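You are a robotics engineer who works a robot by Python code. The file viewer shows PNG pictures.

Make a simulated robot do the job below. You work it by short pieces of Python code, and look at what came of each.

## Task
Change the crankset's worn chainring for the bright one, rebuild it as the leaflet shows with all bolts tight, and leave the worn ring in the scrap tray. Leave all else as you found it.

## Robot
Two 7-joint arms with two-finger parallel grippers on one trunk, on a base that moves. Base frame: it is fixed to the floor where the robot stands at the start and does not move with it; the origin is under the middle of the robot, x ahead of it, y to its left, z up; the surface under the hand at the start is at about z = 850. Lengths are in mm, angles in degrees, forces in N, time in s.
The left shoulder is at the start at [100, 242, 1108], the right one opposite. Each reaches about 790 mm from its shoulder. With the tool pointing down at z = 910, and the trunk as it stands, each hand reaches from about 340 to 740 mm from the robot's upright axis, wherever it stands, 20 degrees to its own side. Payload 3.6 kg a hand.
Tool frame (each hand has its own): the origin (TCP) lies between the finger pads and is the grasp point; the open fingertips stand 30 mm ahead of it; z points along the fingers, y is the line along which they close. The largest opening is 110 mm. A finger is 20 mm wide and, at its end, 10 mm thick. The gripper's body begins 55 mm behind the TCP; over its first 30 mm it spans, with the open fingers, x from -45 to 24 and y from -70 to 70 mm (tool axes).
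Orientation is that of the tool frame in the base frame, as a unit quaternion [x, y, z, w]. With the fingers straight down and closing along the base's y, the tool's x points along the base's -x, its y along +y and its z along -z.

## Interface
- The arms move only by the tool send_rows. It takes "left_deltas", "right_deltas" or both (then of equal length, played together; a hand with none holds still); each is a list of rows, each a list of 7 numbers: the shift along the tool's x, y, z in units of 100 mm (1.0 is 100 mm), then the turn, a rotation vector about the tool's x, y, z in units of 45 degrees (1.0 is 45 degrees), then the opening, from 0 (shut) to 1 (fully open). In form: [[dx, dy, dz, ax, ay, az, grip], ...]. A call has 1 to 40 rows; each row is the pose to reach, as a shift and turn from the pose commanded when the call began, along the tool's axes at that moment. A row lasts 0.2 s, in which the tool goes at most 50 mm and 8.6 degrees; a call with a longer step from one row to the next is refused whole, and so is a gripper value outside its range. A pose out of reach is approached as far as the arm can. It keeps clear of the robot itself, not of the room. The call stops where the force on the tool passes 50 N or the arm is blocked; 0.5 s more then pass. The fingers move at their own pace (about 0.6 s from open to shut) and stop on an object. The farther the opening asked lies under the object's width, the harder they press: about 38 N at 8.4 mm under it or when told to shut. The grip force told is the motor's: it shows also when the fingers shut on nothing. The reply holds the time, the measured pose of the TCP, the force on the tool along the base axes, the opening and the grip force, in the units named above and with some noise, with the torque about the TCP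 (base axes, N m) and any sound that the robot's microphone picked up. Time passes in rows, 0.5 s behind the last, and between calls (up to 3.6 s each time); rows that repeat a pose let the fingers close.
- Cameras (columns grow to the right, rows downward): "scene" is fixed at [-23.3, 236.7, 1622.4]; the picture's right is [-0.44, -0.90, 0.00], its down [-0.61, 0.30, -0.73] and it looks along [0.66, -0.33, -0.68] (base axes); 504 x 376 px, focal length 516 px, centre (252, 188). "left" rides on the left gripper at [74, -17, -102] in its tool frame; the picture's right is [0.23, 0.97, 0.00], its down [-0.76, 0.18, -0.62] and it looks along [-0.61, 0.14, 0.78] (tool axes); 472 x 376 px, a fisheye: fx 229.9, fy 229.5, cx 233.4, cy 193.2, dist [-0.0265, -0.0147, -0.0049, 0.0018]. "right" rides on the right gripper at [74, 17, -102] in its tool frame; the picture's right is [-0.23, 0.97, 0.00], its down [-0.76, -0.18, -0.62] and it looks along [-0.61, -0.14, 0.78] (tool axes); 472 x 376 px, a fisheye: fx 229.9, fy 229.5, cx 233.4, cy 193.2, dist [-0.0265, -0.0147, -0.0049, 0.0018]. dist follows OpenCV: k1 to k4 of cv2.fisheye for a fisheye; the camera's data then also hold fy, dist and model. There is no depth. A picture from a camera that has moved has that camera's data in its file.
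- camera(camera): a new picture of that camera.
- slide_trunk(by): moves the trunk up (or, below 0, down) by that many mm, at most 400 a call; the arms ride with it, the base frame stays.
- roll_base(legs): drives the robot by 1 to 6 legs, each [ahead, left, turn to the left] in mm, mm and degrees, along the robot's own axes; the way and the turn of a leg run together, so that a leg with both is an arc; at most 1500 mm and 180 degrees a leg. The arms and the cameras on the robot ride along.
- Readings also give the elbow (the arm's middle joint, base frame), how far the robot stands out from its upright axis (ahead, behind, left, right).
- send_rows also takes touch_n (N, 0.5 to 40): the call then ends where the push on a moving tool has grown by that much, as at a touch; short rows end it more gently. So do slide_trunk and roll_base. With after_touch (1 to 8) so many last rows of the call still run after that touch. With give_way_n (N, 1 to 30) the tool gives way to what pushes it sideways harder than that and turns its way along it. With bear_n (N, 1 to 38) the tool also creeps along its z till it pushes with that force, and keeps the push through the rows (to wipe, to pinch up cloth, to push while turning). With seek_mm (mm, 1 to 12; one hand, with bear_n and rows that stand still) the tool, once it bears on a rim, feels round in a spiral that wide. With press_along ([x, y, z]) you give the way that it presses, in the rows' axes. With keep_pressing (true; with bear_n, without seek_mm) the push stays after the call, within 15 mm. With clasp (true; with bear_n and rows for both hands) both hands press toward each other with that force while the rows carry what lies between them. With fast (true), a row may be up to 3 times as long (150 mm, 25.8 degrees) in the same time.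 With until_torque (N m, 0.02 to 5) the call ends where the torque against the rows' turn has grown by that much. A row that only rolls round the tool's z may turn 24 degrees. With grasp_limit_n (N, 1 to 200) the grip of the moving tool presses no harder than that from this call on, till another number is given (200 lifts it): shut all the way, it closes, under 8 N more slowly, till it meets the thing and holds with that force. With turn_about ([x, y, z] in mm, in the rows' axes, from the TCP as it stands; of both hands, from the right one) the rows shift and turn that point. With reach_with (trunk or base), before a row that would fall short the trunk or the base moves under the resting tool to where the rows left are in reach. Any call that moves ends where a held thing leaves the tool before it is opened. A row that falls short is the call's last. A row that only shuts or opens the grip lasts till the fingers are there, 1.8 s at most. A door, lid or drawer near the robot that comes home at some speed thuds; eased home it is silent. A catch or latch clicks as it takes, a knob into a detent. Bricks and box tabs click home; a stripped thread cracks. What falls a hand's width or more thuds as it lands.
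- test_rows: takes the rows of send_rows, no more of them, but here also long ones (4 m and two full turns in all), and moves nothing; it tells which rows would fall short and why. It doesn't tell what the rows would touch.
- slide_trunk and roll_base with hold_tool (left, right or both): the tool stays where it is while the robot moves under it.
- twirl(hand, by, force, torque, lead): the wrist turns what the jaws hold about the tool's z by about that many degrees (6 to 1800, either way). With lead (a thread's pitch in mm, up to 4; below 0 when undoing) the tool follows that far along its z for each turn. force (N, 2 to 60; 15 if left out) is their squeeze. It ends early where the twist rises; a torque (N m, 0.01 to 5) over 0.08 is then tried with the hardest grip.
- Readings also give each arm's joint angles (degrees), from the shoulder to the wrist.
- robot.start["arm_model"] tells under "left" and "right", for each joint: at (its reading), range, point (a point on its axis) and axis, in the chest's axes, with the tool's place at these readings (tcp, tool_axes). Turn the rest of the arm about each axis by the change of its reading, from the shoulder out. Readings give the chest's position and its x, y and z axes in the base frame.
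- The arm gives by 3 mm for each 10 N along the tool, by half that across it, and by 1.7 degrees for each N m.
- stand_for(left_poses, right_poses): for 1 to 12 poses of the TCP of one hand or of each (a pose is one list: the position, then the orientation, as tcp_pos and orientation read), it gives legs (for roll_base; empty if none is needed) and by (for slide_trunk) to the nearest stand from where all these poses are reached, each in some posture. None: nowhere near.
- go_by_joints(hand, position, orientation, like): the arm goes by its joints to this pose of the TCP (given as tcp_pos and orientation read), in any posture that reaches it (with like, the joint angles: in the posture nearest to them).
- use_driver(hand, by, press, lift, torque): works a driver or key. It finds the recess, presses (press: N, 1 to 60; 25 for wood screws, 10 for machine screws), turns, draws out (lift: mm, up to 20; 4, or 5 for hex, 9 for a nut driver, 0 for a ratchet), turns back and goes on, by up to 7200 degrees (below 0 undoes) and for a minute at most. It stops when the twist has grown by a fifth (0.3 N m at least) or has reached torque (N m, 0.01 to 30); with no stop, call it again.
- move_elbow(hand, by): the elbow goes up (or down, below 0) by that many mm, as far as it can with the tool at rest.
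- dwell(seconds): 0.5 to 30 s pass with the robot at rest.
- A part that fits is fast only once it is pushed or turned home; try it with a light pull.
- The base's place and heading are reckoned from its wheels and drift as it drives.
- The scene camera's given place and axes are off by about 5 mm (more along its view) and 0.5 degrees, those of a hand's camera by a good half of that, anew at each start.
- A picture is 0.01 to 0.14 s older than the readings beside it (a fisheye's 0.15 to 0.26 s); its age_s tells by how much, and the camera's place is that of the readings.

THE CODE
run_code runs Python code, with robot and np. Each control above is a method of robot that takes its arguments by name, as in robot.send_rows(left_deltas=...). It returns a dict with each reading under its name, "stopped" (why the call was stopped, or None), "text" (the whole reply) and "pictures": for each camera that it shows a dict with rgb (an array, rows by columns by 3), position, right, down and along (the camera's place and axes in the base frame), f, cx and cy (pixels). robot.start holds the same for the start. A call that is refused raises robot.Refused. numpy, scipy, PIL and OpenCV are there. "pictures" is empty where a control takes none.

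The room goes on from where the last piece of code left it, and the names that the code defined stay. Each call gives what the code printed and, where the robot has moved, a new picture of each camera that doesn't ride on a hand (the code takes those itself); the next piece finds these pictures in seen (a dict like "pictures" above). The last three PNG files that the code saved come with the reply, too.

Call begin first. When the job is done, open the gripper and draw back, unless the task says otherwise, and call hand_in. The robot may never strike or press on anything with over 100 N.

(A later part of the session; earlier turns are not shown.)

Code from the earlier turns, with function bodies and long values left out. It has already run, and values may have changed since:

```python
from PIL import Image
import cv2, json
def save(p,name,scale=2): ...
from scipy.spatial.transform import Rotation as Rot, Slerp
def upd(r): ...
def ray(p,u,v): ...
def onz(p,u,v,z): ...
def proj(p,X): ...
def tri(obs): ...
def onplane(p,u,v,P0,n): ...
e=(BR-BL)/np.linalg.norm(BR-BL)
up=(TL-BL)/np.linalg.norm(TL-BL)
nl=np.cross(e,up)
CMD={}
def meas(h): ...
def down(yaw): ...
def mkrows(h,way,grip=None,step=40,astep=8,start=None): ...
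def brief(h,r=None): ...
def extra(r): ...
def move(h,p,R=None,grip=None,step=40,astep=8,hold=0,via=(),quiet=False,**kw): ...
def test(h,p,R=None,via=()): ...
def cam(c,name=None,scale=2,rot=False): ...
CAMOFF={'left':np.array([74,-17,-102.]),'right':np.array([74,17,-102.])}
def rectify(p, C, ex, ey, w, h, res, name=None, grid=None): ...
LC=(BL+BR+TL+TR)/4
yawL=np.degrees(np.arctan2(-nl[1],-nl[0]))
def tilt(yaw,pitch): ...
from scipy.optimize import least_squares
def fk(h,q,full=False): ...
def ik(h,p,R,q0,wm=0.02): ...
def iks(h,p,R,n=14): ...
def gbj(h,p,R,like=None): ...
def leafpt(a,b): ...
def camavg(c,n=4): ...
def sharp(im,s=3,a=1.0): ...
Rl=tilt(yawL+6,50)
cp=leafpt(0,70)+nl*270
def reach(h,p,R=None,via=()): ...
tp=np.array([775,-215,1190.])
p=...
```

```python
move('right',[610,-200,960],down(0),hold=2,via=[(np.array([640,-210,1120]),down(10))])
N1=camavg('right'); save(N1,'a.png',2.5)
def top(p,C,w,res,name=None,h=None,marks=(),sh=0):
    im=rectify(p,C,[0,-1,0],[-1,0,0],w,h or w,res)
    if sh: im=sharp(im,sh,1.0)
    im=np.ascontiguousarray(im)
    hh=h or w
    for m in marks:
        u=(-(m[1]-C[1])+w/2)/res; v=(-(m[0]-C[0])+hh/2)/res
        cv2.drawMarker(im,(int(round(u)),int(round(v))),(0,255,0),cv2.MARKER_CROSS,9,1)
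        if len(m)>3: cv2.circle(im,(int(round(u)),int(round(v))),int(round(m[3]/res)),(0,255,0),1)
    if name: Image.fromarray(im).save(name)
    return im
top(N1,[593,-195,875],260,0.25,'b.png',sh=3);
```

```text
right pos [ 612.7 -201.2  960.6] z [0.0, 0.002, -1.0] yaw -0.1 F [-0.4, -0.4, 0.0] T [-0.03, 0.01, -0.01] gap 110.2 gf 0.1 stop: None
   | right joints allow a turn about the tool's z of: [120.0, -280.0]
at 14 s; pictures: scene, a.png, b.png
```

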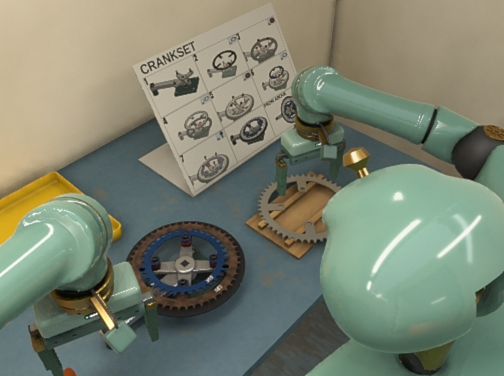

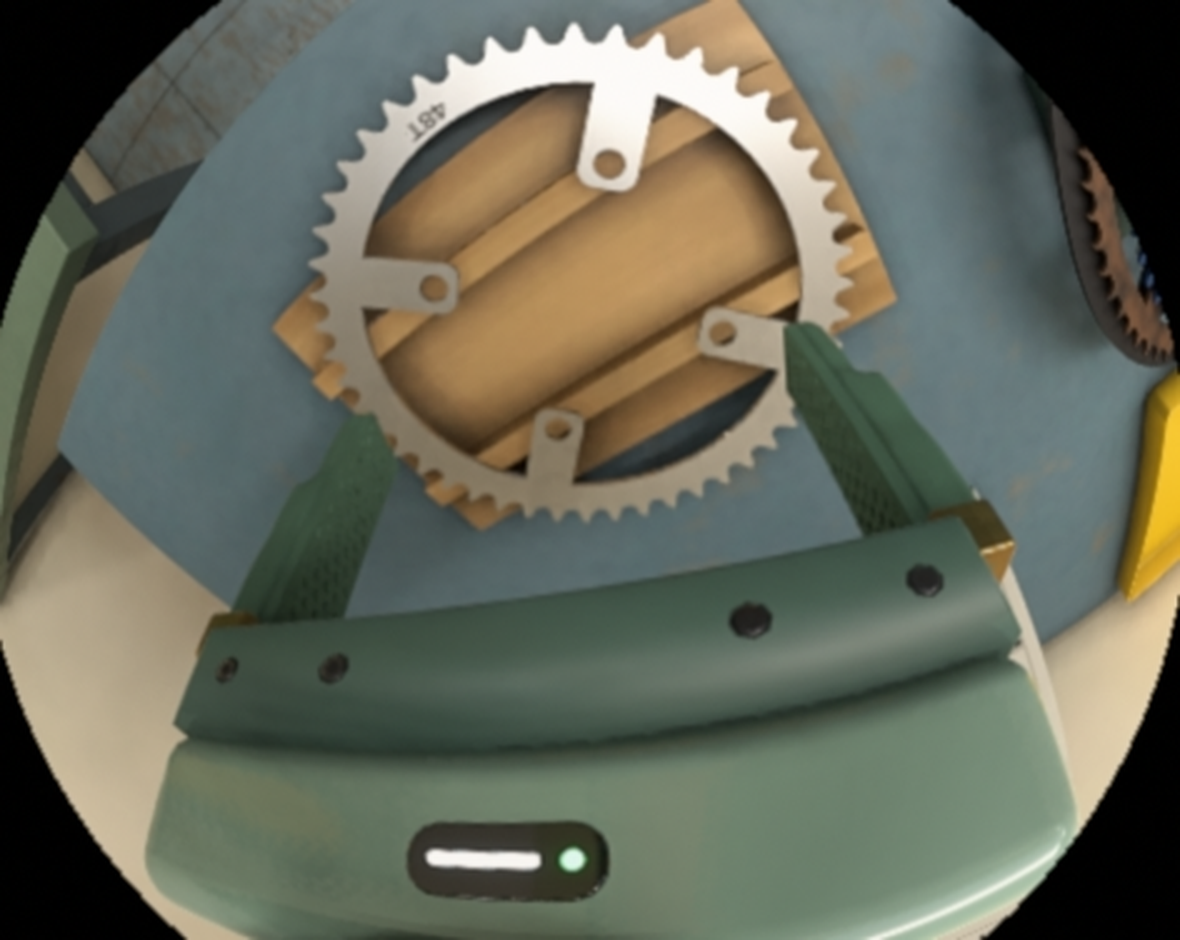

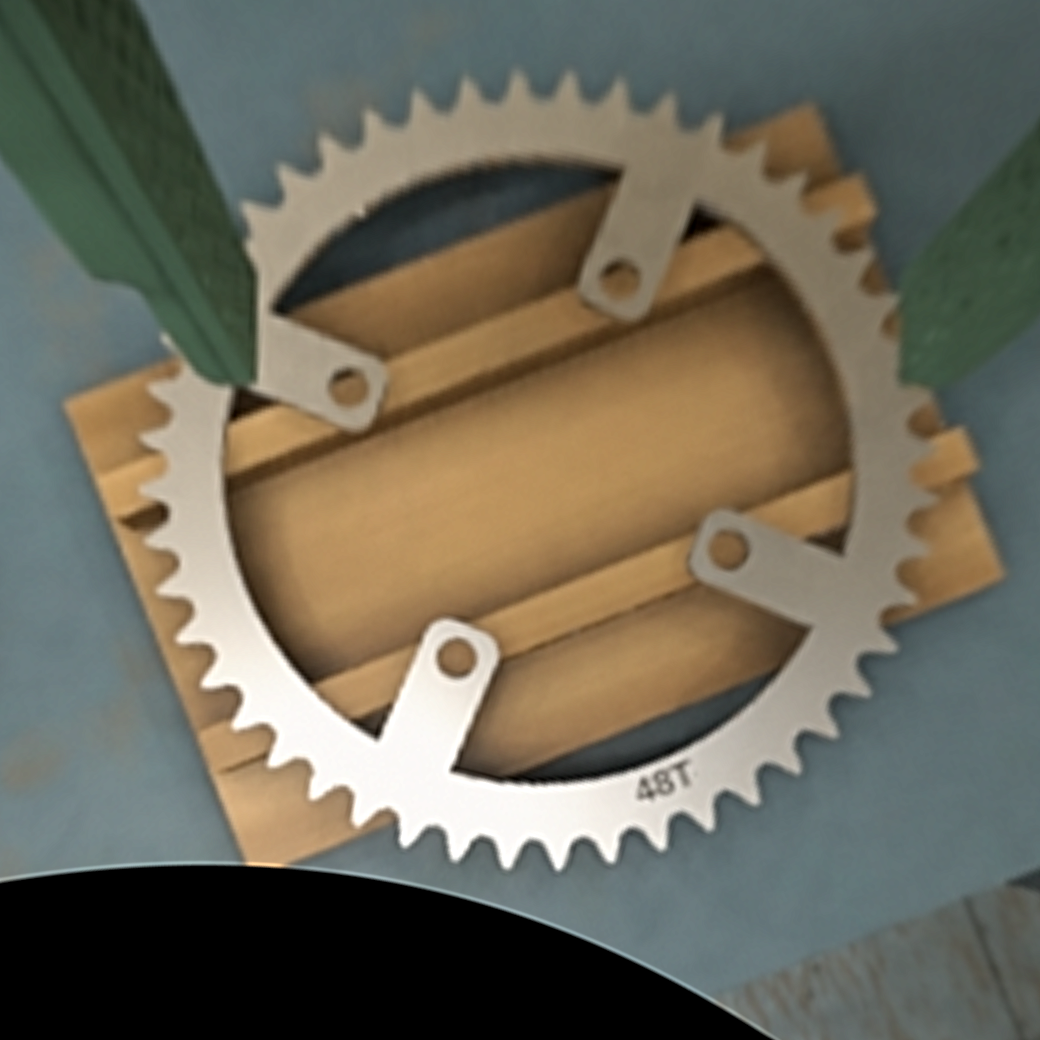

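```python
_move=move
def move(h,p,R=None,sync=True,**kw):
    if sync: 
        Rk=CMD[h][1]; CMD[h]=meas(h)
        if R is None: R=Rk
    return _move(h,p,R,**kw)
move('right',[650,-170,965],down(0),hold=2)
N2=camavg('right')
move('right',[560,75,1000],down(0),hold=2,via=[(np.array([600,-100,1010]),down(0))])
C1=camavg('right'); save(C1,'a.png',2.5)
top(C1,[541,88,915],260,0.25,'b.png',sh=3);
```

```text
right pos [ 647.8 -169.2  964.6] z [0.0, 0.002, -1.0] yaw -0.1 F [-0.8, -0.4, 0.0] T [0.0, 0.02, -0.04] gap 110.2 gf 0.1 stop: None
   | right joints allow a turn about the tool's z of: [120.0, -270.0]
right pos [558.5  73.2 998.9] z [0.0, 0.0, -1.0] yaw -0.1 F [-0.7, -0.2, 0.1] T [0.05, -0.03, -0.03] gap 110.2 gf 0.0 stop: None
   | right joints allow a turn about the tool's z of: [90.0, -300.0]
at 17 s; pictures: scene, a.png, b.png
```

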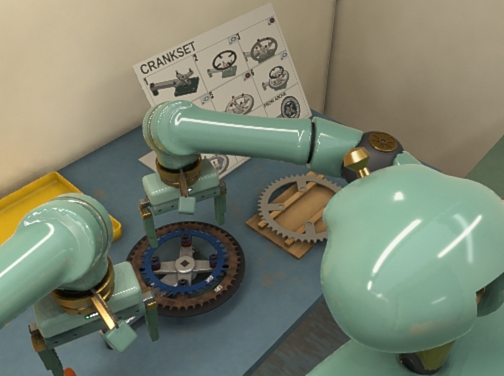

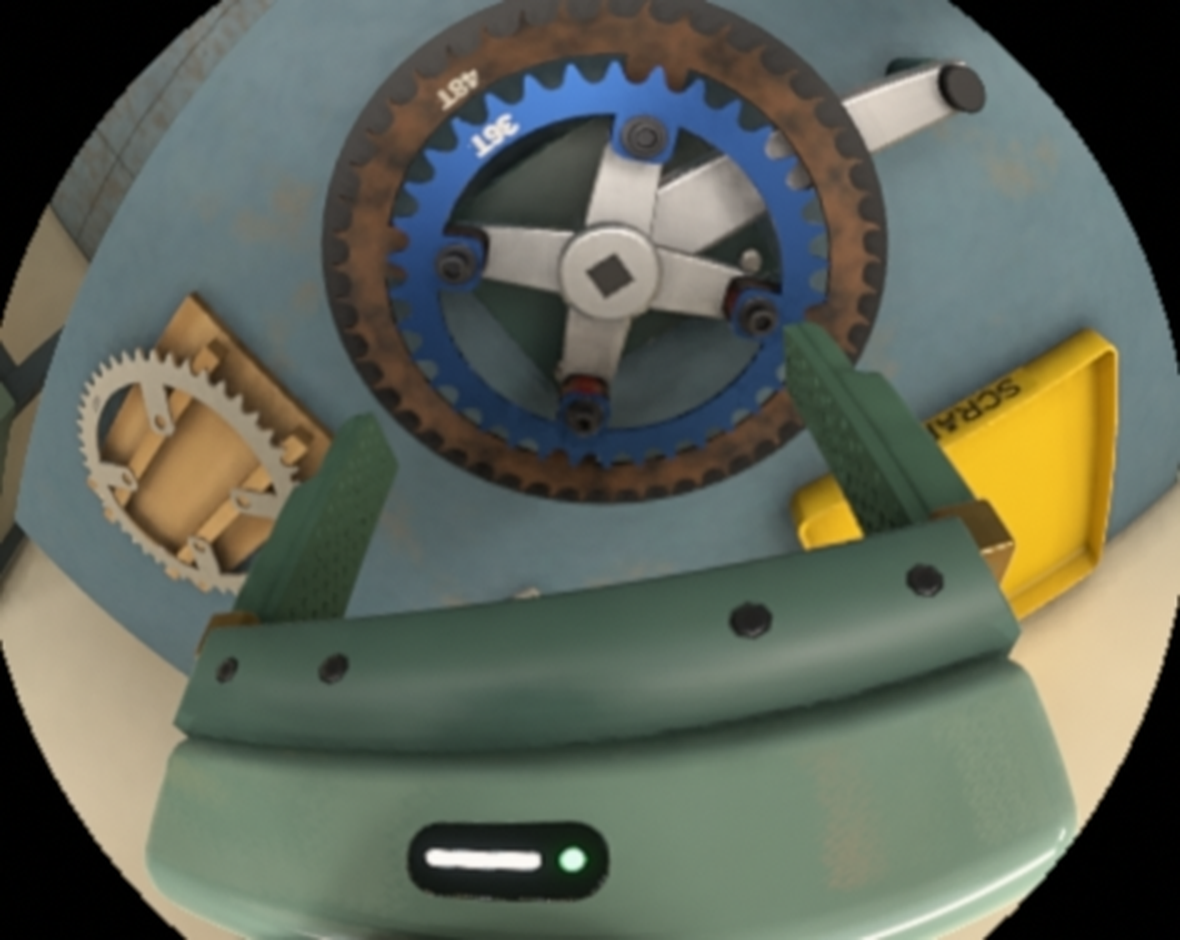

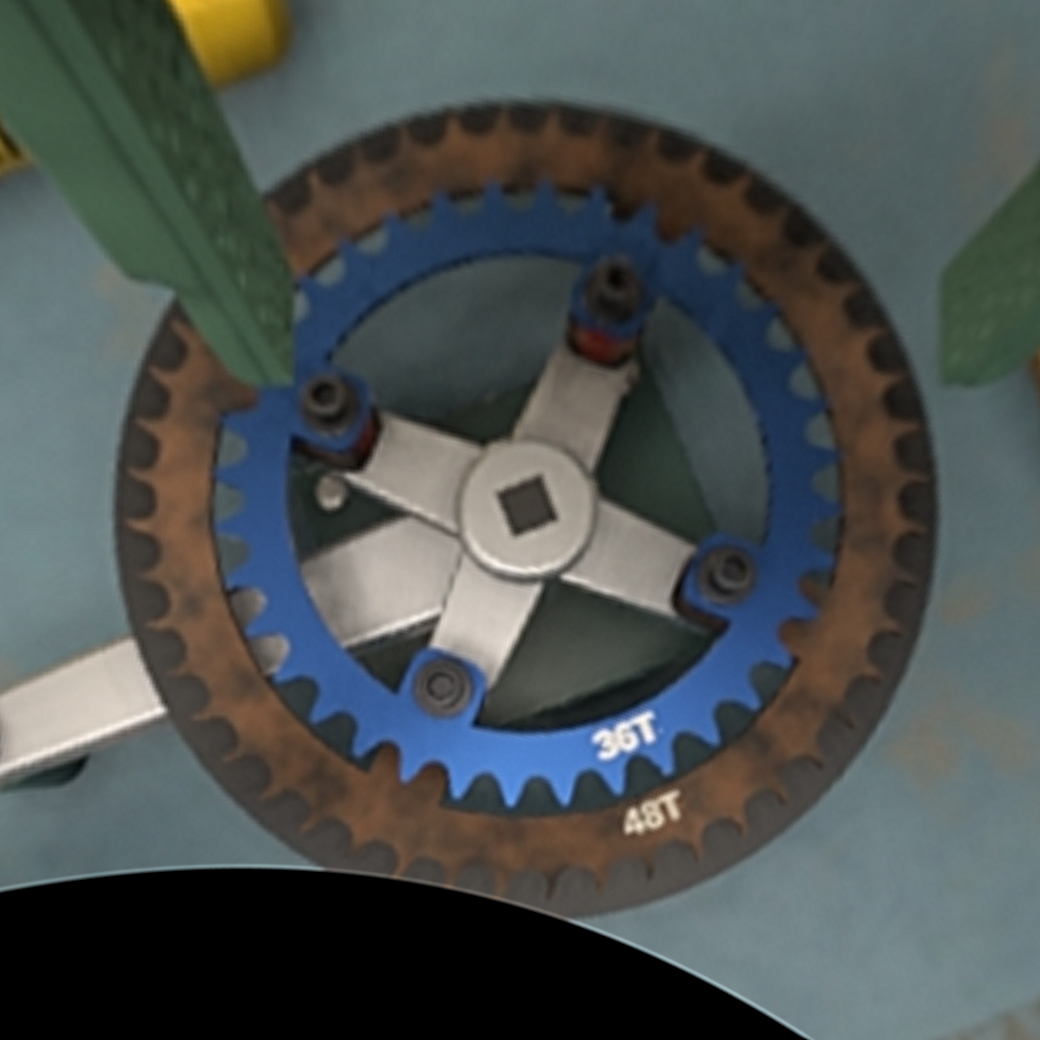

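```python
np.set_printoptions(precision=2,suppress=True)
for i in range(4):
    r=upd(robot.dwell(seconds=0.5)); p=cam('right')
    print(r['right_tcp_pos'],r['right_orientation'],p['position'],p['along']*100,r['right_wrist_force'])
print(type(r['right_tcp_pos']),r['right_orientation'])
VR=[C1]
CC=np.array([544,87,0.])
def viewpose(h,C,yaw,z,back=25):
    R=down(yaw); cp=np.array([C[0],C[1],0.])+R.apply([back,0,0])
    tp=cp-R.apply(CAMOFF[h]); tp[2]=z; return tp,R
for yw in (-75,90,180):
    tp,R=viewpose('right',CC,yw,1000,45)
    print(yw,tp); iks('right',tp,R,1)
```

```text
[558.4, 73.6, 998.9] [0.001, 1.0, 0.001, 0.0] [ 484.5   91.7 1103.6] [ 60.6  -14.03 -78.3 ] [0.1, -0.3, 0.0]
[558.5, 73.5, 998.9] [0.001, 1.0, 0.001, 0.0] [ 484.5   91.7 1103.6] [ 60.6  -14.03 -78.3 ] [0.5, -0.5, 0.7]
[558.5, 73.5, 998.9] [0.001, 1.0, 0.001, 0.0] [ 484.6   91.6 1103.6] [ 60.6  -14.04 -78.3 ] [-0.4, -0.2, -0.6]
[558.5, 73.5, 998.9] [0.001, 1.0, 0.001, 0.0] [ 484.6   91.6 1103.6] [ 60.6  -14.04 -78.3 ] [0.4, 0.4, 0.5]
<class 'list'> [0.001, 1.0, 0.001, 0.0]
-75 [ 535.09   54.59 1000.  ]
[ 123.37   -2.77 -105.34   67.2   146.48 -100.91  172.  ] elbow [ 393.15 -196.92 1208.78]
90 [ 561.  116. 1000.]
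[ 108.41  -20.4   -77.56   36.03  128.36 -124.98   10.34] elbow [ 380.3  -104.65 1140.93]
180 [ 515.  104. 1000.]
[ 110.24   -9.88  -83.85   61.43  135.45 -120.85  -66.63] elbow [ 399.25 -157.99 1149.25]
at 20 s; pictures: scene
```

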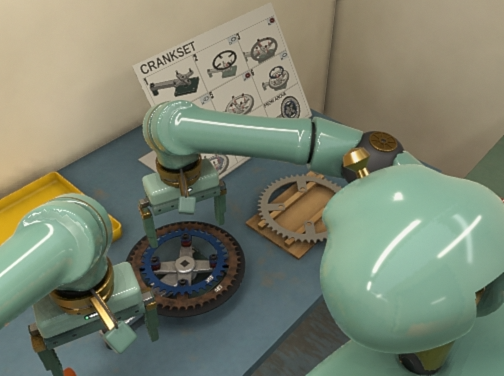

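```python
def shot(h,n=3):
    r=upd(robot.dwell(seconds=0.5))
    p=camavg(h,n); p['tcp']=np.array(r[h+'_tcp_pos']); p['q']=np.array(r[h+'_orientation']); p['hand']=h
    return p
VR=[shot('right')]
for yw,bk,z in ((-55,45,1000),(45,50,990),(100,55,990),(180,50,995)):
    tp,R=viewpose('right',CC,yw,z,bk)
    cur=meas('right'); 
    if reach('right',tp,R):
        move('right',tp,R,hold=1); VR.append(shot('right'))
ims=[top(p,[544,87,918],180,0.3) for p in VR[1:5]]
Image.fromarray(np.vstack([np.hstack(ims[:2]),np.hstack(ims[2:4])])).save('a.png')
```

```text
right pos [548.1  54.8 999.2] z [0.0, 0.0, -1.0] yaw -54.8 F [0.7, -0.2, -0.4] T [0.0, 0.02, -0.03] gap 110.2 gf 0.0 stop: None
   | right joints allow a turn about the tool's z of: [30.0, -360.0]
right pos [572.   92.8 990.8] z [-0.003, -0.003, -1.0] yaw 45.3 F [0.0, 0.8, 0.0] T [0.03, 0.0, -0.01] gap 110.2 gf 0.0 stop: None
   | right joints allow a turn about the tool's z of: [130.0, -240.0]
right pos [556.5 108.5 991.5] z [-0.002, 0.001, -1.0] yaw 99.8 F [-0.4, -0.2, 1.2] T [-0.03, 0.0, -0.01] gap 110.2 gf 0.1 stop: None
   | right joints allow a turn about the tool's z of: [180.0, -180.0]
right pos [521.1 101.6 995.2] z [-0.002, -0.0, -1.0] yaw -179.7 F [0.4, 0.7, -0.2] T [-0.02, 0.02, 0.03] gap 110.2 gf 0.0 stop: None
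   | right joints allow a turn about the tool's z of: [260.0, -130.0]
at 32 s; pictures: scene, a.png
```

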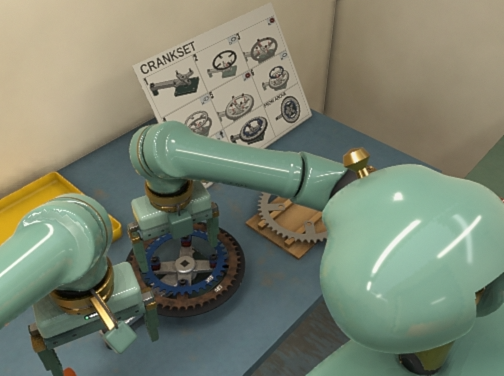

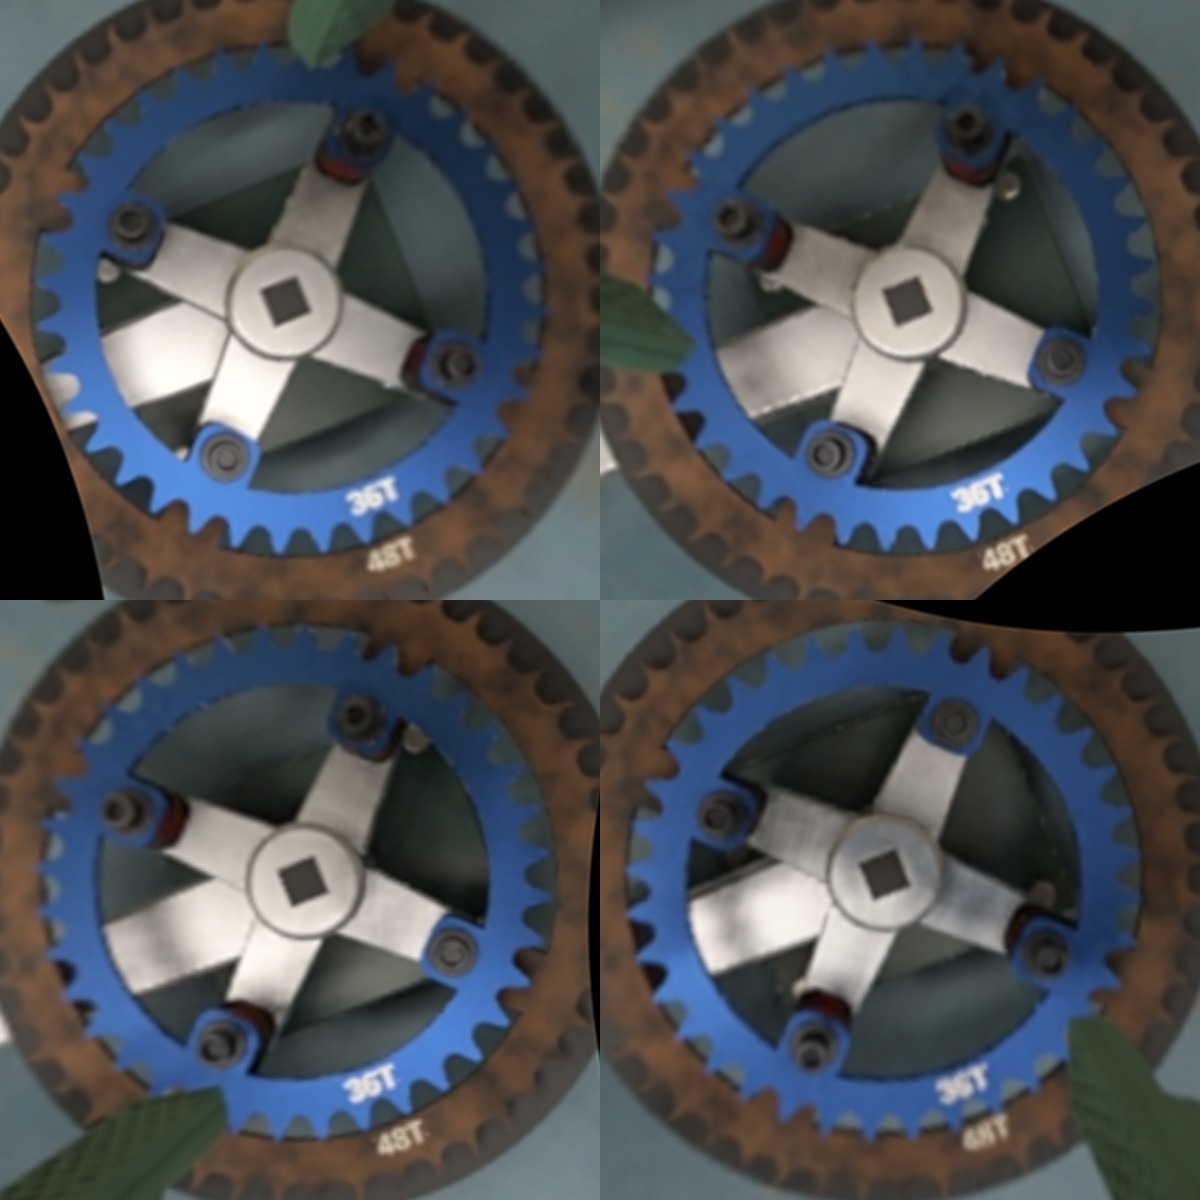

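```python
tp,R=viewpose('right',CC,150,1090,0)
if reach('right',tp,R): move('right',tp,R,hold=1); VR.append(shot('right'))
tp,R=viewpose('right',CC,20,1090,20)
if reach('right',tp,R): move('right',tp,R,hold=1); VR.append(shot('right'))
move('right',[520,-260,1100],down(20),hold=1); VR.append(shot('right'))
VL=[shot('left')]
for yw,bk,z in ((0,20,1080),(0,45,990),(-70,50,990),(-140,50,990),(-200,50,1000)):
    tp,R=viewpose('left',CC,yw,z,bk)
    if reach('left',tp,R):
        move('left',tp,R,hold=1); VL.append(shot('left'))
ims=[top(p,[544,87,918],180,0.3) for p in VL[-4:]]
Image.fromarray(np.vstack([np.hstack(ims[:2]),np.hstack(ims[2:4])])).save('a.png')
save(VL[1],'b.png',2.5)
```

```text
right pos [ 488.1  138.9 1089.5] z [0.001, 0.004, -1.0] yaw 150.1 F [0.5, 0.2, -0.1] T [0.0, -0.05, -0.02] gap 110.2 gf 0.0 stop: None
   | right joints allow a turn about the tool's z of: [220.0, -160.0]
NOT IN REACH: right hand would fall short: row 5, 6, 7 (row 5: joint 2 at its end (1 is at the shoulder); short by 9.0 mm and 9.0 degrees; no clear posture reaches the last pose from here; it does with the base 100.0 mm ahead and 0.0 to the left; it does with the tool turned by [27.0, -13.0, 0.0] degrees about the base axes; with reach_with the robot looks for a place from which the rows are in reach)
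right pos [ 517.8 -258.7 1099.1] z [0.0, 0.0, -1.0] yaw 19.9 F [-0.4, 0.2, -0.6] T [0.02, -0.04, -0.01] gap 110.2 gf 0.0 stop: None
   | right joints allow a turn about the tool's z of: [130.0, -260.0]
left pos [ 599.   105.1 1082.7] z [0.0, 0.0, -1.0] yaw 0.1 F [-0.4, -0.2, 0.0] T [-0.01, -0.01, 0.01] gap 109.8 gf 0.2 stop: None
   | left joints allow a turn about the tool's z of: [290.0, -90.0]
left pos [572.8 103.1 987.1] z [0.0, 0.0, -1.0] yaw 0.1 F [-0.3, 0.6, -0.1] T [0.01, 0.02, 0.01] gap 109.8 gf 0.0 stop: None
   | left joints allow a turn about the tool's z of: [300.0, -110.0]
left pos [567.7  69.8 990.4] z [0.003, -0.002, -1.0] yaw -70.4 F [-0.2, 0.8, 0.0] T [0.01, 0.01, -0.02] gap 109.8 gf 0.0 stop: None
   | left joints allow a turn about the tool's z of: [230.0, -170.0]
left pos [535.   58.5 991.5] z [-0.003, 0.003, -1.0] yaw -140.1 F [-0.7, 0.3, -0.2] T [0.0, -0.01, -0.02] gap 109.8 gf 0.0 stop: None
   | left joints allow a turn about the tool's z of: [170.0, -240.0]
left pos [515.8  81.1 999.7] z [-0.002, 0.0, -1.0] yaw 159.7 F [-1.3, -0.2, -0.6] T [0.0, -0.02, -0.03] gap 109.8 gf 0.1 stop: None
   | left joints allow a turn about the tool's z of: [110.0, -300.0]
at 52 s; pictures: scene, a.png, b.png
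```

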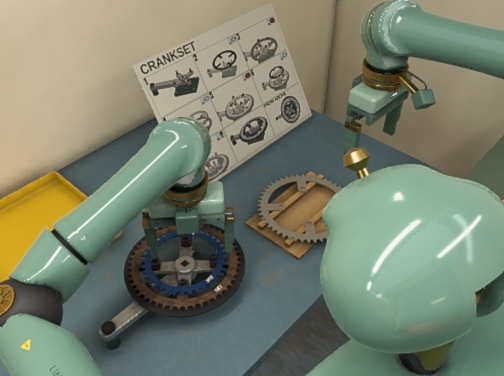

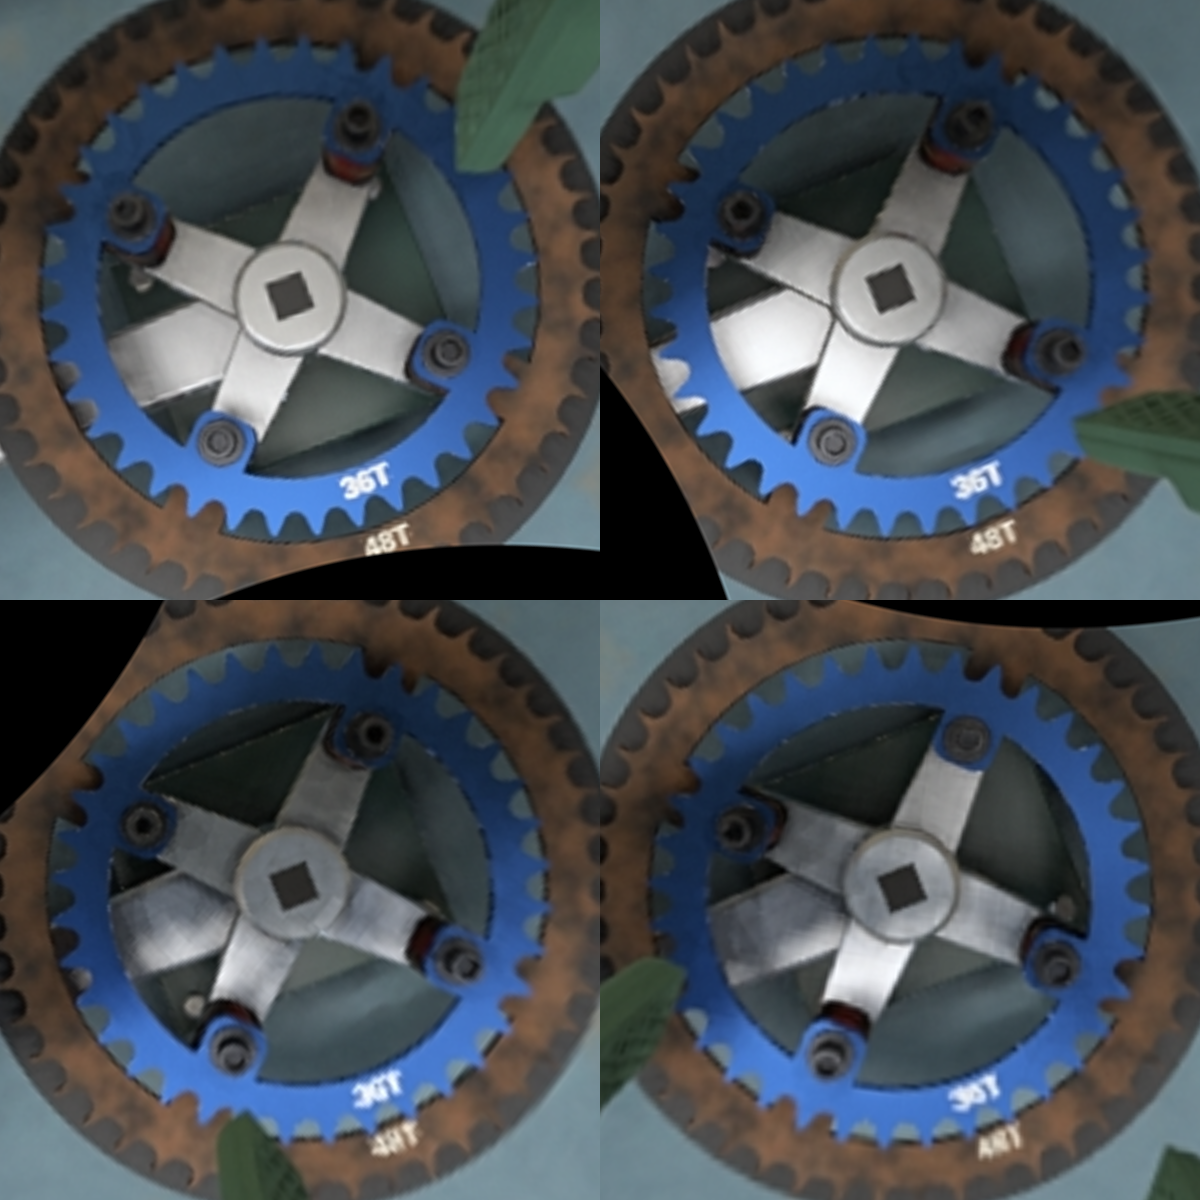

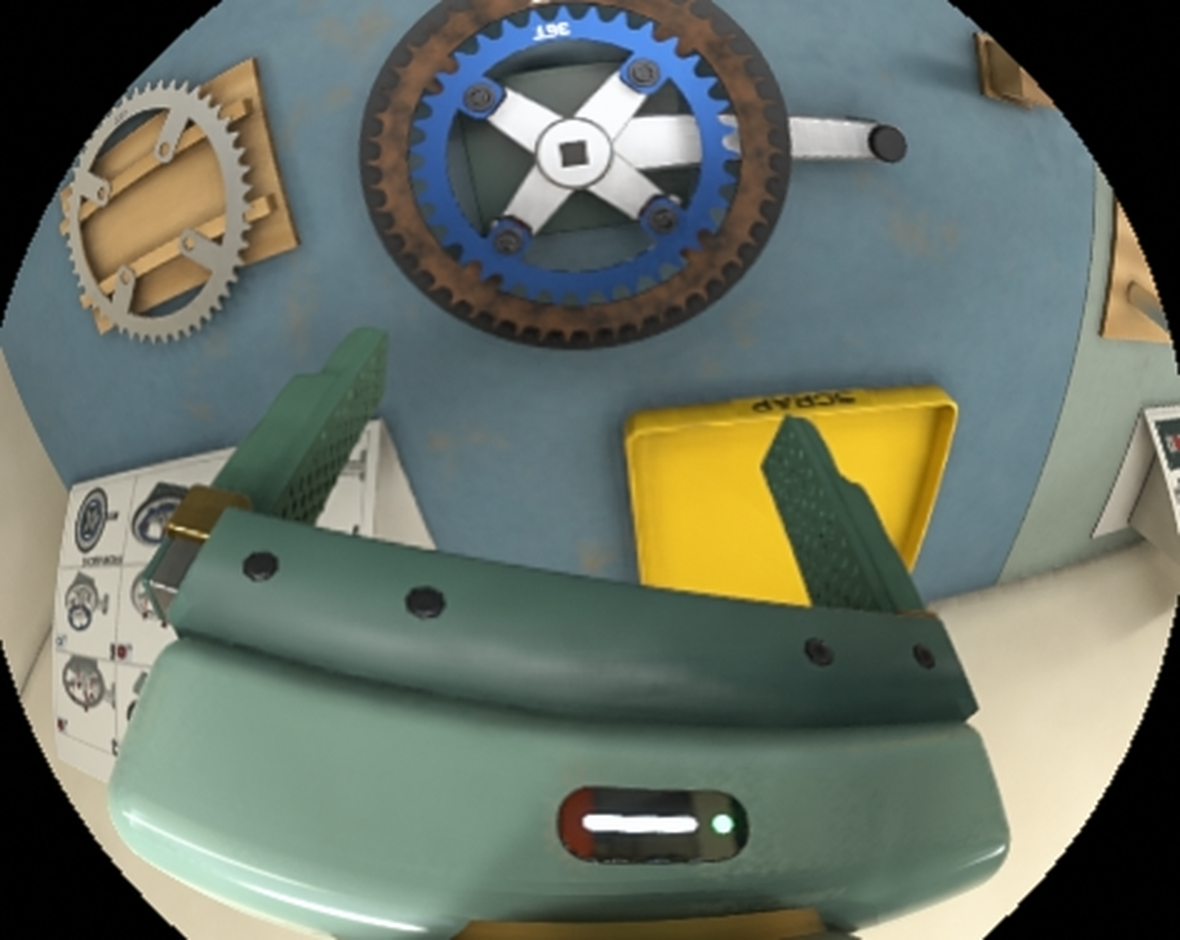

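```python
R=down(-100); move('left',[480,130,1020],R,hold=0)
R=tilt(-21,28); tp=np.array([450,140,985.])
if reach('left',tp,R):
    move('left',tp,R,hold=1); VL.append(shot('left')); save(VL[-1],'a.png',2.5,) 
R=tilt(-45,20); tp=np.array([515,125,985.])
if reach('left',tp,R):
    move('left',tp,R,hold=1); VL.append(shot('left')); save(VL[-1],'b.png',2.5,) 
```

```text
left pos [ 478.1  130.1 1019. ] z [0.005, -0.009, -1.0] yaw -99.9 F [0.3, 0.1, -0.2] T [0.03, -0.01, 0.0] gap 109.8 gf 0.0 stop: None
   | left joints allow a turn about the tool's z of: [220.0, -210.0]
left pos [450.8 139.9 984.8] z [0.432, -0.162, -0.887] yaw -21.0 F [0.4, -0.2, -0.4] T [0.0, 0.02, -0.04] gap 109.8 gf 0.0 stop: None
   | left joints allow a turn about the tool's z of: [270.0, -80.0]
left pos [513.8 123.9 985.3] z [0.245, -0.246, -0.938] yaw -44.9 F [-0.5, -0.1, 0.2] T [0.01, -0.01, 0.0] gap 109.8 gf 0.1 stop: None
   | left joints allow a turn about the tool's z of: [260.0, -150.0]
at 61 s; pictures: scene, a.png, b.png
```

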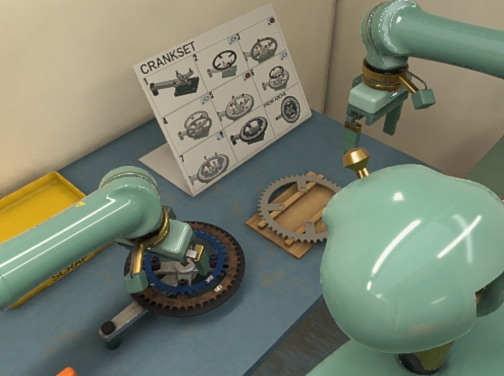

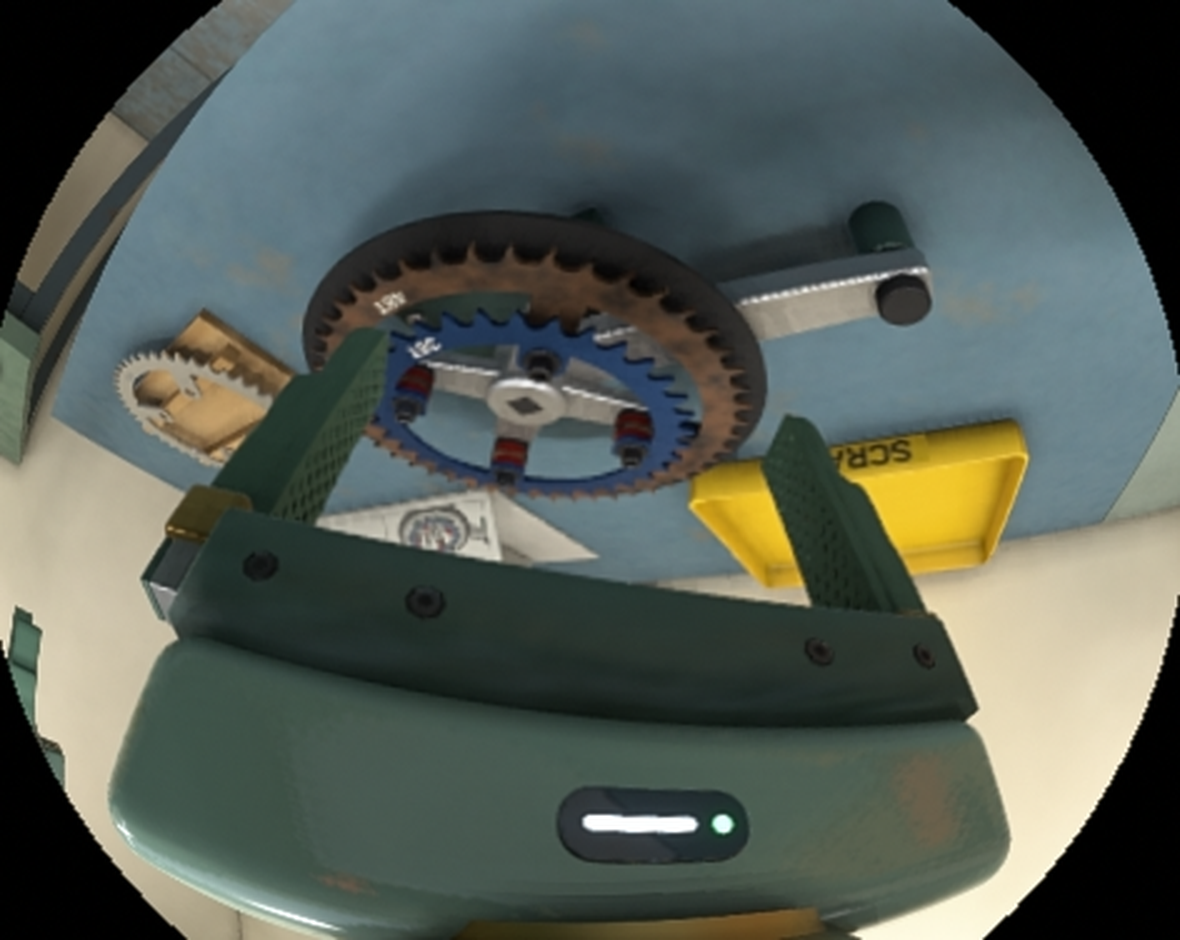

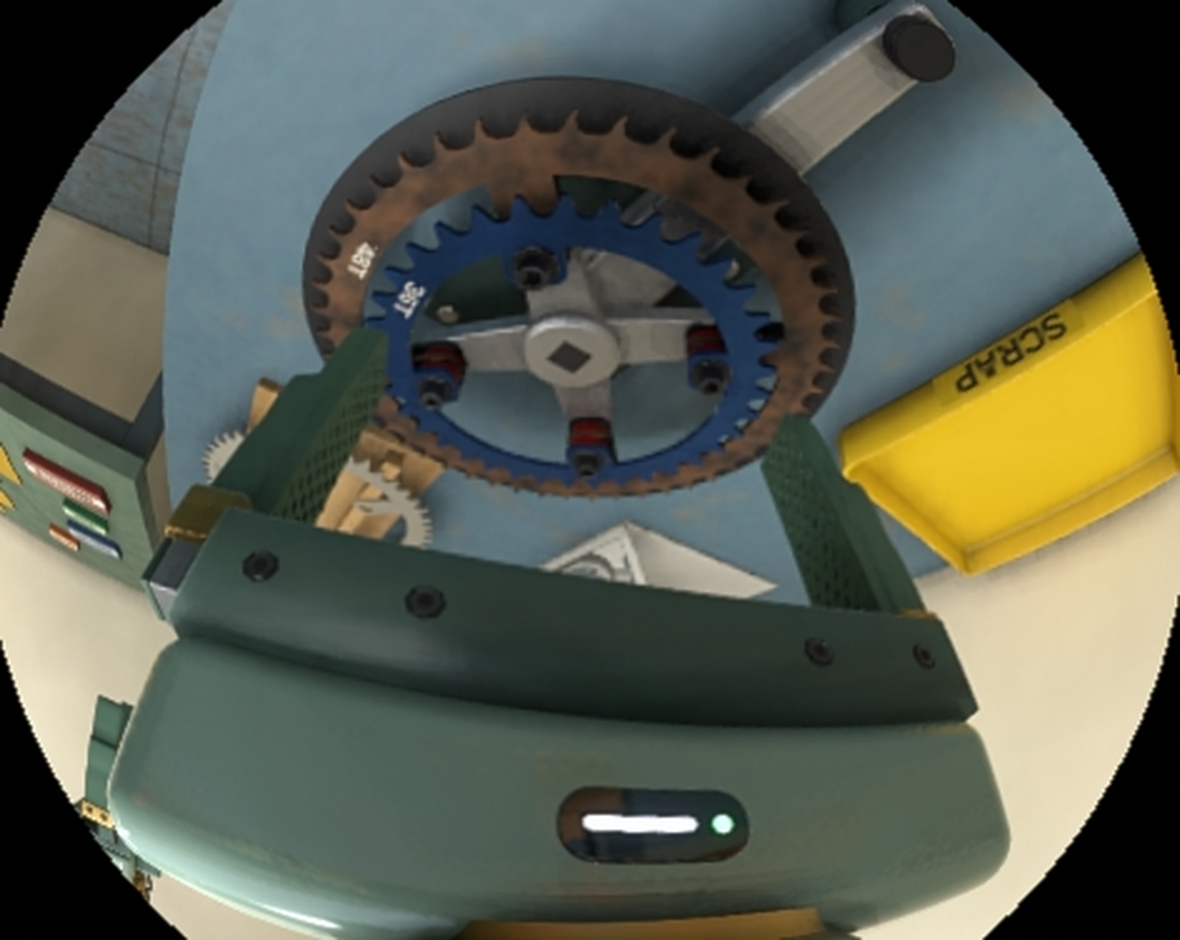

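```python
CAL={'left':np.zeros(6),'right':np.zeros(6)}
def corr(p,c=None):
    if p.get('model')!='fisheye': return p
    c=CAL[p['hand']] if c is None else c
    M=np.stack([p['right'],p['down'],p['along']],1); M2=M@Rot.from_rotvec(c[3:]/100).as_matrix()
    q=dict(p); q['position']=p['position']+M@c[:3]; q['right'],q['down'],q['along']=M2.T; return q
def fingermask(p):
    h=p['hand']; m=np.ones((376,472),np.uint8)
    if h=='left': poly=[(0,376),(0,200),(60,193),(112,146),(140,126),(160,128),(160,150),(132,210),(318,236),(300,186),(312,162),(330,166),(350,195),(374,240),(472,250),(472,376)]
    else: poly=[(0,376),(0,250),(88,240),(114,190),(140,160),(156,164),(164,186),(143,240),(338,210),(310,156),(309,125),(328,125),(358,146),(392,195),(472,200),(472,376)]
    cv2.fillPoly(m,[np.array(poly,np.int32)],0)
    yy,xx=np.mgrid[:376,:472]; m[np.hypot(xx-233.4,yy-193.2)>225]=0; m[:2]=0
    return m
FM={h:fingermask({'hand':h}) for h in('left','right')}
def chan(im,kind):
    im=im.astype(np.float32)
    if kind=='blue': return np.clip((im[...,2]-im[...,1])/(im[...,2]+im[...,1]+20),0.04,0.22)
    if kind=='red': return im[...,0]
    return im.mean(2)
def patch(p,X,half,kind,res=0.25):
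    xs=np.arange(-half,half+1e-6,res)
    G=np.asarray(X,float)+xs[None,:,None]*np.array([1.,0,0])+xs[:,None,None]*np.array([0,1.,0])
    uv=proj(p,G).astype(np.float32)
    ok=cv2.remap(FM[p['hand']],uv[...,0],uv[...,1],cv2.INTER_NEAREST)
    return chan(cv2.remap(p['rgb'].astype(np.float32),uv[...,0],uv[...,1],cv2.INTER_CUBIC),kind),ok
def match(T,I,res=0.25):
    s=cv2.matchTemplate(I,T,cv2.TM_CCOEFF_NORMED); j,i=np.unravel_index(s.argmax(),s.shape)
    if not(0<i<s.shape[1]-1 and 0<j<s.shape[0]-1): return None,0
    di=0.5*(s[j,i-1]-s[j,i+1])/(s[j,i-1]-2*s[j,i]+s[j,i+1]); dj=0.5*(s[j-1,i]-s[j+1,i])/(s[j-1,i]-2*s[j,i]+s[j+1,i])
    c=(s.shape[0]-1)/2; return np.array([(i+di-c)*res,(j+dj-c)*res,0]),s.max()
views=VR+VL
F=[dict(X=np.array([546,89,908.]),half=10,kind='g',n='hub'),dict(X=np.array([487,65,920.]),half=8,kind='red',n='36T'),dict(X=np.array([470,58,910.]),half=8,kind='red',n='48T'),dict(X=np.array([490,244,900.]),half=14,kind='g',n='end')]
for a in (-21,69,159,249,2,47,92,137,182,227,272,317):
    F.append(dict(X=np.array([546+67*np.cos(np.radians(a)),89+67*np.sin(np.radians(a)),919.]),half=13,kind='blue',n='b%d'%a))
def observe(F,views,srch,thr=0.75):
    obs=[]; cv=[corr(p) for p in views]
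    for k,f in enumerate(F):
        cand=[]
        for j,p in enumerate(cv):
            T,ok=patch(p,f['X'],f['half'],f['kind'])
            d=p['position']-f['X']; L=np.linalg.norm(d)
            if ok.min()>0 and d[2]/L>0.55 and L<330: cand.append((L/(d[2]/L)**2,j,T))
        if len(cand)<3: continue
        cand.sort(key=lambda x:x[0]); T=cand[0][2]
        for _,j,_T in cand:
            I,ok=patch(cv[j],f['X'],f['half']+srch,f['kind']); d,s=match(T,I)
            if d is not None and s>thr: obs.append((k,j,proj(cv[j],f['X']+d),s))
    return obs
def bundle(F,views,obs):
    def res(x):
        c={'left':x[:6],'right':x[6:12]}; cv=[corr(p,c[p['hand']]) for p in views]; Xs=x[12:].reshape(-1,3)
        r=[proj(cv[j],Xs[k])-uv for k,j,uv,s in obs]
        pri=np.r_[x[:3]/3,x[3:6]/0.6,x[6:9]/3,x[9:12]/0.6]*0.3
        return np.r_[np.concatenate(r),pri,(x[12:]-x0[12:])*0.003]
    x0=np.r_[CAL['left'],CAL['right'],np.concatenate([f['X'] for f in F])]
    s=least_squares(res,x0,loss='soft_l1',f_scale=0.4)
    CAL['left'],CAL['right']=s.x[:6],s.x[6:12]
    for k,f in enumerate(F): f['X']=s.x[12+3*k:15+3*k]
    r=s.fun[:2*len(obs)].reshape(-1,2); return r
for srch in (7,5,3):
    obs=observe(F,views,srch); r=bundle(F,views,obs)
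    print(len(obs),'rms',np.sqrt((r**2).mean()),'med',np.median(np.abs(r)),CAL)
for k,f in enumerate(F): print(f['n'],f['X'],sum(o[0]==k for o in obs))
for j in range(len(views)):
    m=[i for i,o in enumerate(obs) if o[1]==j]
    if m: print(j,views[j]['hand'],len(m),r[m].mean(0),r[m].std(0))
```

```text
153 rms 0.74593242934311 med 0.36714253544036524 {'left': array([-6.  ,  1.73, -5.99,  0.47,  2.57,  0.9 ]), 'right': array([ 0.2 ,  1.06, -0.21, -0.09,  0.96,  0.15])}
154 rms 0.7450541926024145 med 0.365305769141159 {'left': array([-5.73,  2.04, -5.84,  0.6 ,  2.36,  1.06]), 'right': array([ 0.79,  1.25, -0.06,  0.01,  0.62,  0.22])}
153 rms 0.7365849659153394 med 0.3553140259211318 {'left': array([-5.76,  1.91, -5.7 ,  0.59,  2.39,  1.06]), 'right': array([0.84, 1.18, 0.14, 0.04, 0.6 , 0.21])}
hub [548.32  88.1  908.47] 12
36T [487.06  62.37 919.58] 11
48T [472.    61.6  913.14] 9
end [482.99 264.09 881.93] 2
b-21 [605.79  60.52 918.79] 9
b69 [568.66 155.61 919.06] 10
b159 [480.99 112.16 918.31] 11
b249 [523.76  27.75 919.  ] 9
b2 [610.05  86.34 918.13] 10
b47 [590.7  134.88 918.98] 11
b92 [542.02 159.47 919.2 ] 9
b137 [494.8  137.39 917.74] 11
b182 [480.95  88.7  917.84] 11
b227 [502.76  41.45 918.82] 9
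b272 [545.63  20.62 918.79] 10
b317 [597.84  43.1  917.86] 9
0 right 13 [ 0.08 -0.31] [0.36 0.22]
1 right 11 [-0.34  0.11] [0.22 0.17]
2 right 14 [-0.94  1.29] [0.35 0.53]
3 right 13 [ 0.23 -1.29] [0.26 0.48]
4 right 13 [1.28 0.27] [0.44 0.24]
5 right 11 [-0.02 -0.1 ] [0.21 0.12]
8 left 13 [ 0.26 -0.12] [0.22 0.33]
9 left 14 [-0.08  0.52] [0.25 0.49]
10 left 13 [ 0.39 -0.54] [0.25 0.29]
11 left 12 [ 0.21 -0.28] [0.23 0.43]
12 left 13 [-1.36  0.3 ] [0.4  0.16]
13 left 3 [0.79 0.96] [0.54 0.26]
14 left 10 [-0.52 -0.43] [0.42 0.63]
at 61 s; pictures: none, as the robot has not moved
```

```python
import copy
F0=copy.deepcopy(F); FH={}
for h,V in(('left',VL),('right',VR)):
    CAL[h]=np.zeros(6); Fh=copy.deepcopy(F0); keep=dict(CAL)
    for srch in (7,4,3):
        obs=observe(Fh,V,srch); r=bundle(Fh,V,obs)
    o='left' if h=='right' else 'right'; CAL[o]=keep[o]
    FH[h]=Fh
    print(h,len(obs),'rms',np.sqrt((r**2).mean()),CAL[h])
    for k,f in enumerate(Fh[:7]): print(' ',f['n'],f['X'],sum(o[0]==k for o in obs))
    for j in range(len(V)):
        m=[i for i,o in enumerate(obs) if o[1]==j]
        if m: print('  view',j,len(m),r[m].mean(0),r[m].std(0))
    for p in V:
        Rt=Rot.from_quat(p['q']); print('   cam in tool',Rt.inv().apply(p['position']-p['tcp']),Rt.inv().apply(p['along'])*100,Rt.inv().apply(p['right'])*100)
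```

```text
left 75 rms 0.5431716314045042 [-4.96  3.33 -7.22  0.71  1.73  1.21]
  hub [549.84  88.35 909.53] 6
  36T [483.64  59.12 920.06] 4
  48T [468.55  62.78 913.84] 4
  end [482.99 264.09 881.93] 0
  b-21 [608.34  60.89 919.71] 5
  b69 [567.93 158.86 919.81] 5
  b159 [477.73 110.   919.46] 5
  view 1 11 [ 0.16 -0.2 ] [0.24 0.33]
  view 2 13 [-0.34  0.13] [0.21 0.32]
  view 3 13 [ 0.25 -0.33] [0.26 0.36]
  view 4 11 [0.67 0.13] [0.2  0.22]
  view 5 14 [-0.36  0.21] [0.42 0.23]
  view 6 3 [1.14 1.13] [0.6  0.37]
  view 7 10 [-0.72 -0.37] [0.59 0.49]
   cam in tool [  75.03  -16.55 -103.9 ] [-60.71  13.91  78.23] [22.56 97.43  0.19]
   cam in tool [  73.44  -17.85 -101.1 ] [-60.67  14.1   78.23] [22.66 97.41  0.02]
   cam in tool [  74.83  -15.05 -103.2 ] [-60.64  14.17  78.24] [22.65 97.41 -0.08]
   cam in tool [  75.47  -18.18 -104.39] [-60.76  14.09  78.17] [22.8  97.37  0.17]
   cam in tool [  74.82  -19.23 -101.75] [-61.02  14.14  77.96] [22.62 97.41  0.05]
   cam in tool [  73.61  -16.82 -102.75] [-60.58  14.09  78.3 ] [22.9  97.35  0.22]
   cam in tool [  74.58  -18.11 -101.34] [-60.9   14.11  78.06] [22.83 97.36  0.21]
   cam in tool [  72.26  -15.62 -102.17] [-60.75  14.32  78.14] [22.79 97.36 -0.1 ]
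right 75 rms 0.690539530911524 [-2.55  3.16 -1.51  0.11  3.44 -1.68]
  hub [549.26  87.36 910.96] 6
  36T [492.19  65.16 923.59] 6
  48T [478.97  63.23 923.86] 5
  end [482.99 264.09 881.93] 0
  b-21 [604.42  60.85 921.69] 5
  b69 [568.18 158.42 921.59] 5
  b159 [480.71 112.79 921.35] 5
  view 0 13 [ 0.29 -0.22] [0.17 0.21]
  view 1 12 [-0.2  -0.34] [0.37 0.28]
  view 2 14 [-0.45  1.85] [0.25 0.43]
  view 3 13 [ 0.04 -0.42] [0.19 0.26]
  view 4 12 [0.28 0.39] [0.38 0.32]
  view 5 11 [ 0.   -0.05] [0.25 0.11]
   cam in tool [  74.04   18.26 -104.66] [-60.63 -14.08  78.27] [-22.53  97.44   0.06]
   cam in tool [  75.06   17.76 -104.02] [-60.66 -14.23  78.22] [-22.64  97.41   0.16]
   cam in tool [  74.07   18.22 -102.03] [-60.76 -13.8   78.21] [-22.52  97.43  -0.3 ]
   cam in tool [  71.65   16.91 -102.99] [-60.73 -14.18  78.16] [-22.58  97.41   0.12]
   cam in tool [  73.63   14.6  -103.  ] [-60.37 -14.26  78.43] [-22.7   97.39   0.24]
   cam in tool [  70.8    16.97 -102.44] [-60.51 -14.47  78.29] [-22.91  97.34   0.29]
   cam in tool [  74.72   18.36 -104.2 ] [-60.63 -14.29  78.23] [-22.71  97.39   0.17]
at 61 s; pictures: none, as the robot has not moved
```

```python
NOM={}
for h,V in(('left',VL),('right',VR)):
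    Ms=[Rot.from_quat(p['q']).inv()*Rot.from_matrix(np.stack([p['right'],p['down'],p['along']],1)) for p in V]
    NOM[h]=Rot.concatenate(Ms).mean()
def fromtcp(p):
    q=dict(p); Rt=Rot.from_quat(p['q']); q['position']=p['tcp']+Rt.apply(CAMOFF[p['hand']])
    q['right'],q['down'],q['along']=(Rt*NOM[p['hand']]).as_matrix().T; return q
for h,V in(('left',VL),('right',VR)):
    V=[fromtcp(p) for p in V]
    CAL[h]=np.zeros(6); Fh=copy.deepcopy(F0); keep=dict(CAL)
    for srch in (7,4,3):
        obs=observe(Fh,V,srch); r=bundle(Fh,V,obs)
    o='left' if h=='right' else 'right'; CAL[o]=keep[o]
    FH[h]=Fh
    print(h,len(obs),'rms',np.sqrt((r**2).mean()),CAL[h])
    for k,f in enumerate(Fh[:7]): print(' ',f['n'],f['X'],sum(o[0]==k for o in obs))
    for j in range(len(V)):
        m=[i for i,o in enumerate(obs) if o[1]==j]
        if m: print('  view',j,len(m),r[m].mean(0),r[m].std(0))
```

```text
left 77 rms 0.579201702641071 [ 0.64 -1.35 -2.55  0.43 -0.58 -0.05]
  hub [547.92  87.7  901.92] 6
  36T [484.31  60.96 913.92] 5
  48T [463.98  60.12 907.8 ] 5
  end [482.99 264.09 881.93] 0
  b-21 [610.7   59.36 913.2 ] 5
  b69 [566.13 159.66 910.81] 5
  b159 [477.4  114.47 913.45] 6
  view 1 13 [-0.06  0.05] [0.19 0.17]
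  view 2 13 [0.34 0.33] [0.26 0.24]
  view 3 12 [-1.24 -0.08] [0.32 0.4 ]
  view 4 12 [-0.33 -0.07] [0.43 0.17]
  view 5 14 [ 0.38 -0.37] [0.24 0.4 ]
  view 6 4 [-0.4  -0.93] [0.44 0.35]
  view 7 9 [0.56 0.45] [0.48 0.45]
right 74 rms 0.3255500639516744 [-0.88  0.63 -0.95 -0.97  1.53  0.4 ]
  hub [546.26  86.46 909.5 ] 6
  36T [488.3   64.9  921.46] 6
  48T [475.41  63.53 918.06] 6
  end [482.99 264.09 881.93] 0
  b-21 [604.22  59.75 920.6 ] 4
  b69 [571.72 155.74 921.04] 5
  b159 [482.78 114.52 921.48] 5
  view 0 13 [0.23 0.04] [0.31 0.22]
  view 1 11 [-0.3   0.23] [0.41 0.21]
  view 2 14 [-0.04  0.12] [0.11 0.2 ]
  view 3 12 [ 0.32 -0.15] [0.41 0.18]
  view 4 13 [-0.27 -0.2 ] [0.34 0.24]
  view 5 11 [ 0.07 -0.04] [0.13 0.19]
at 61 s; pictures: none, as the robot has not moved
```

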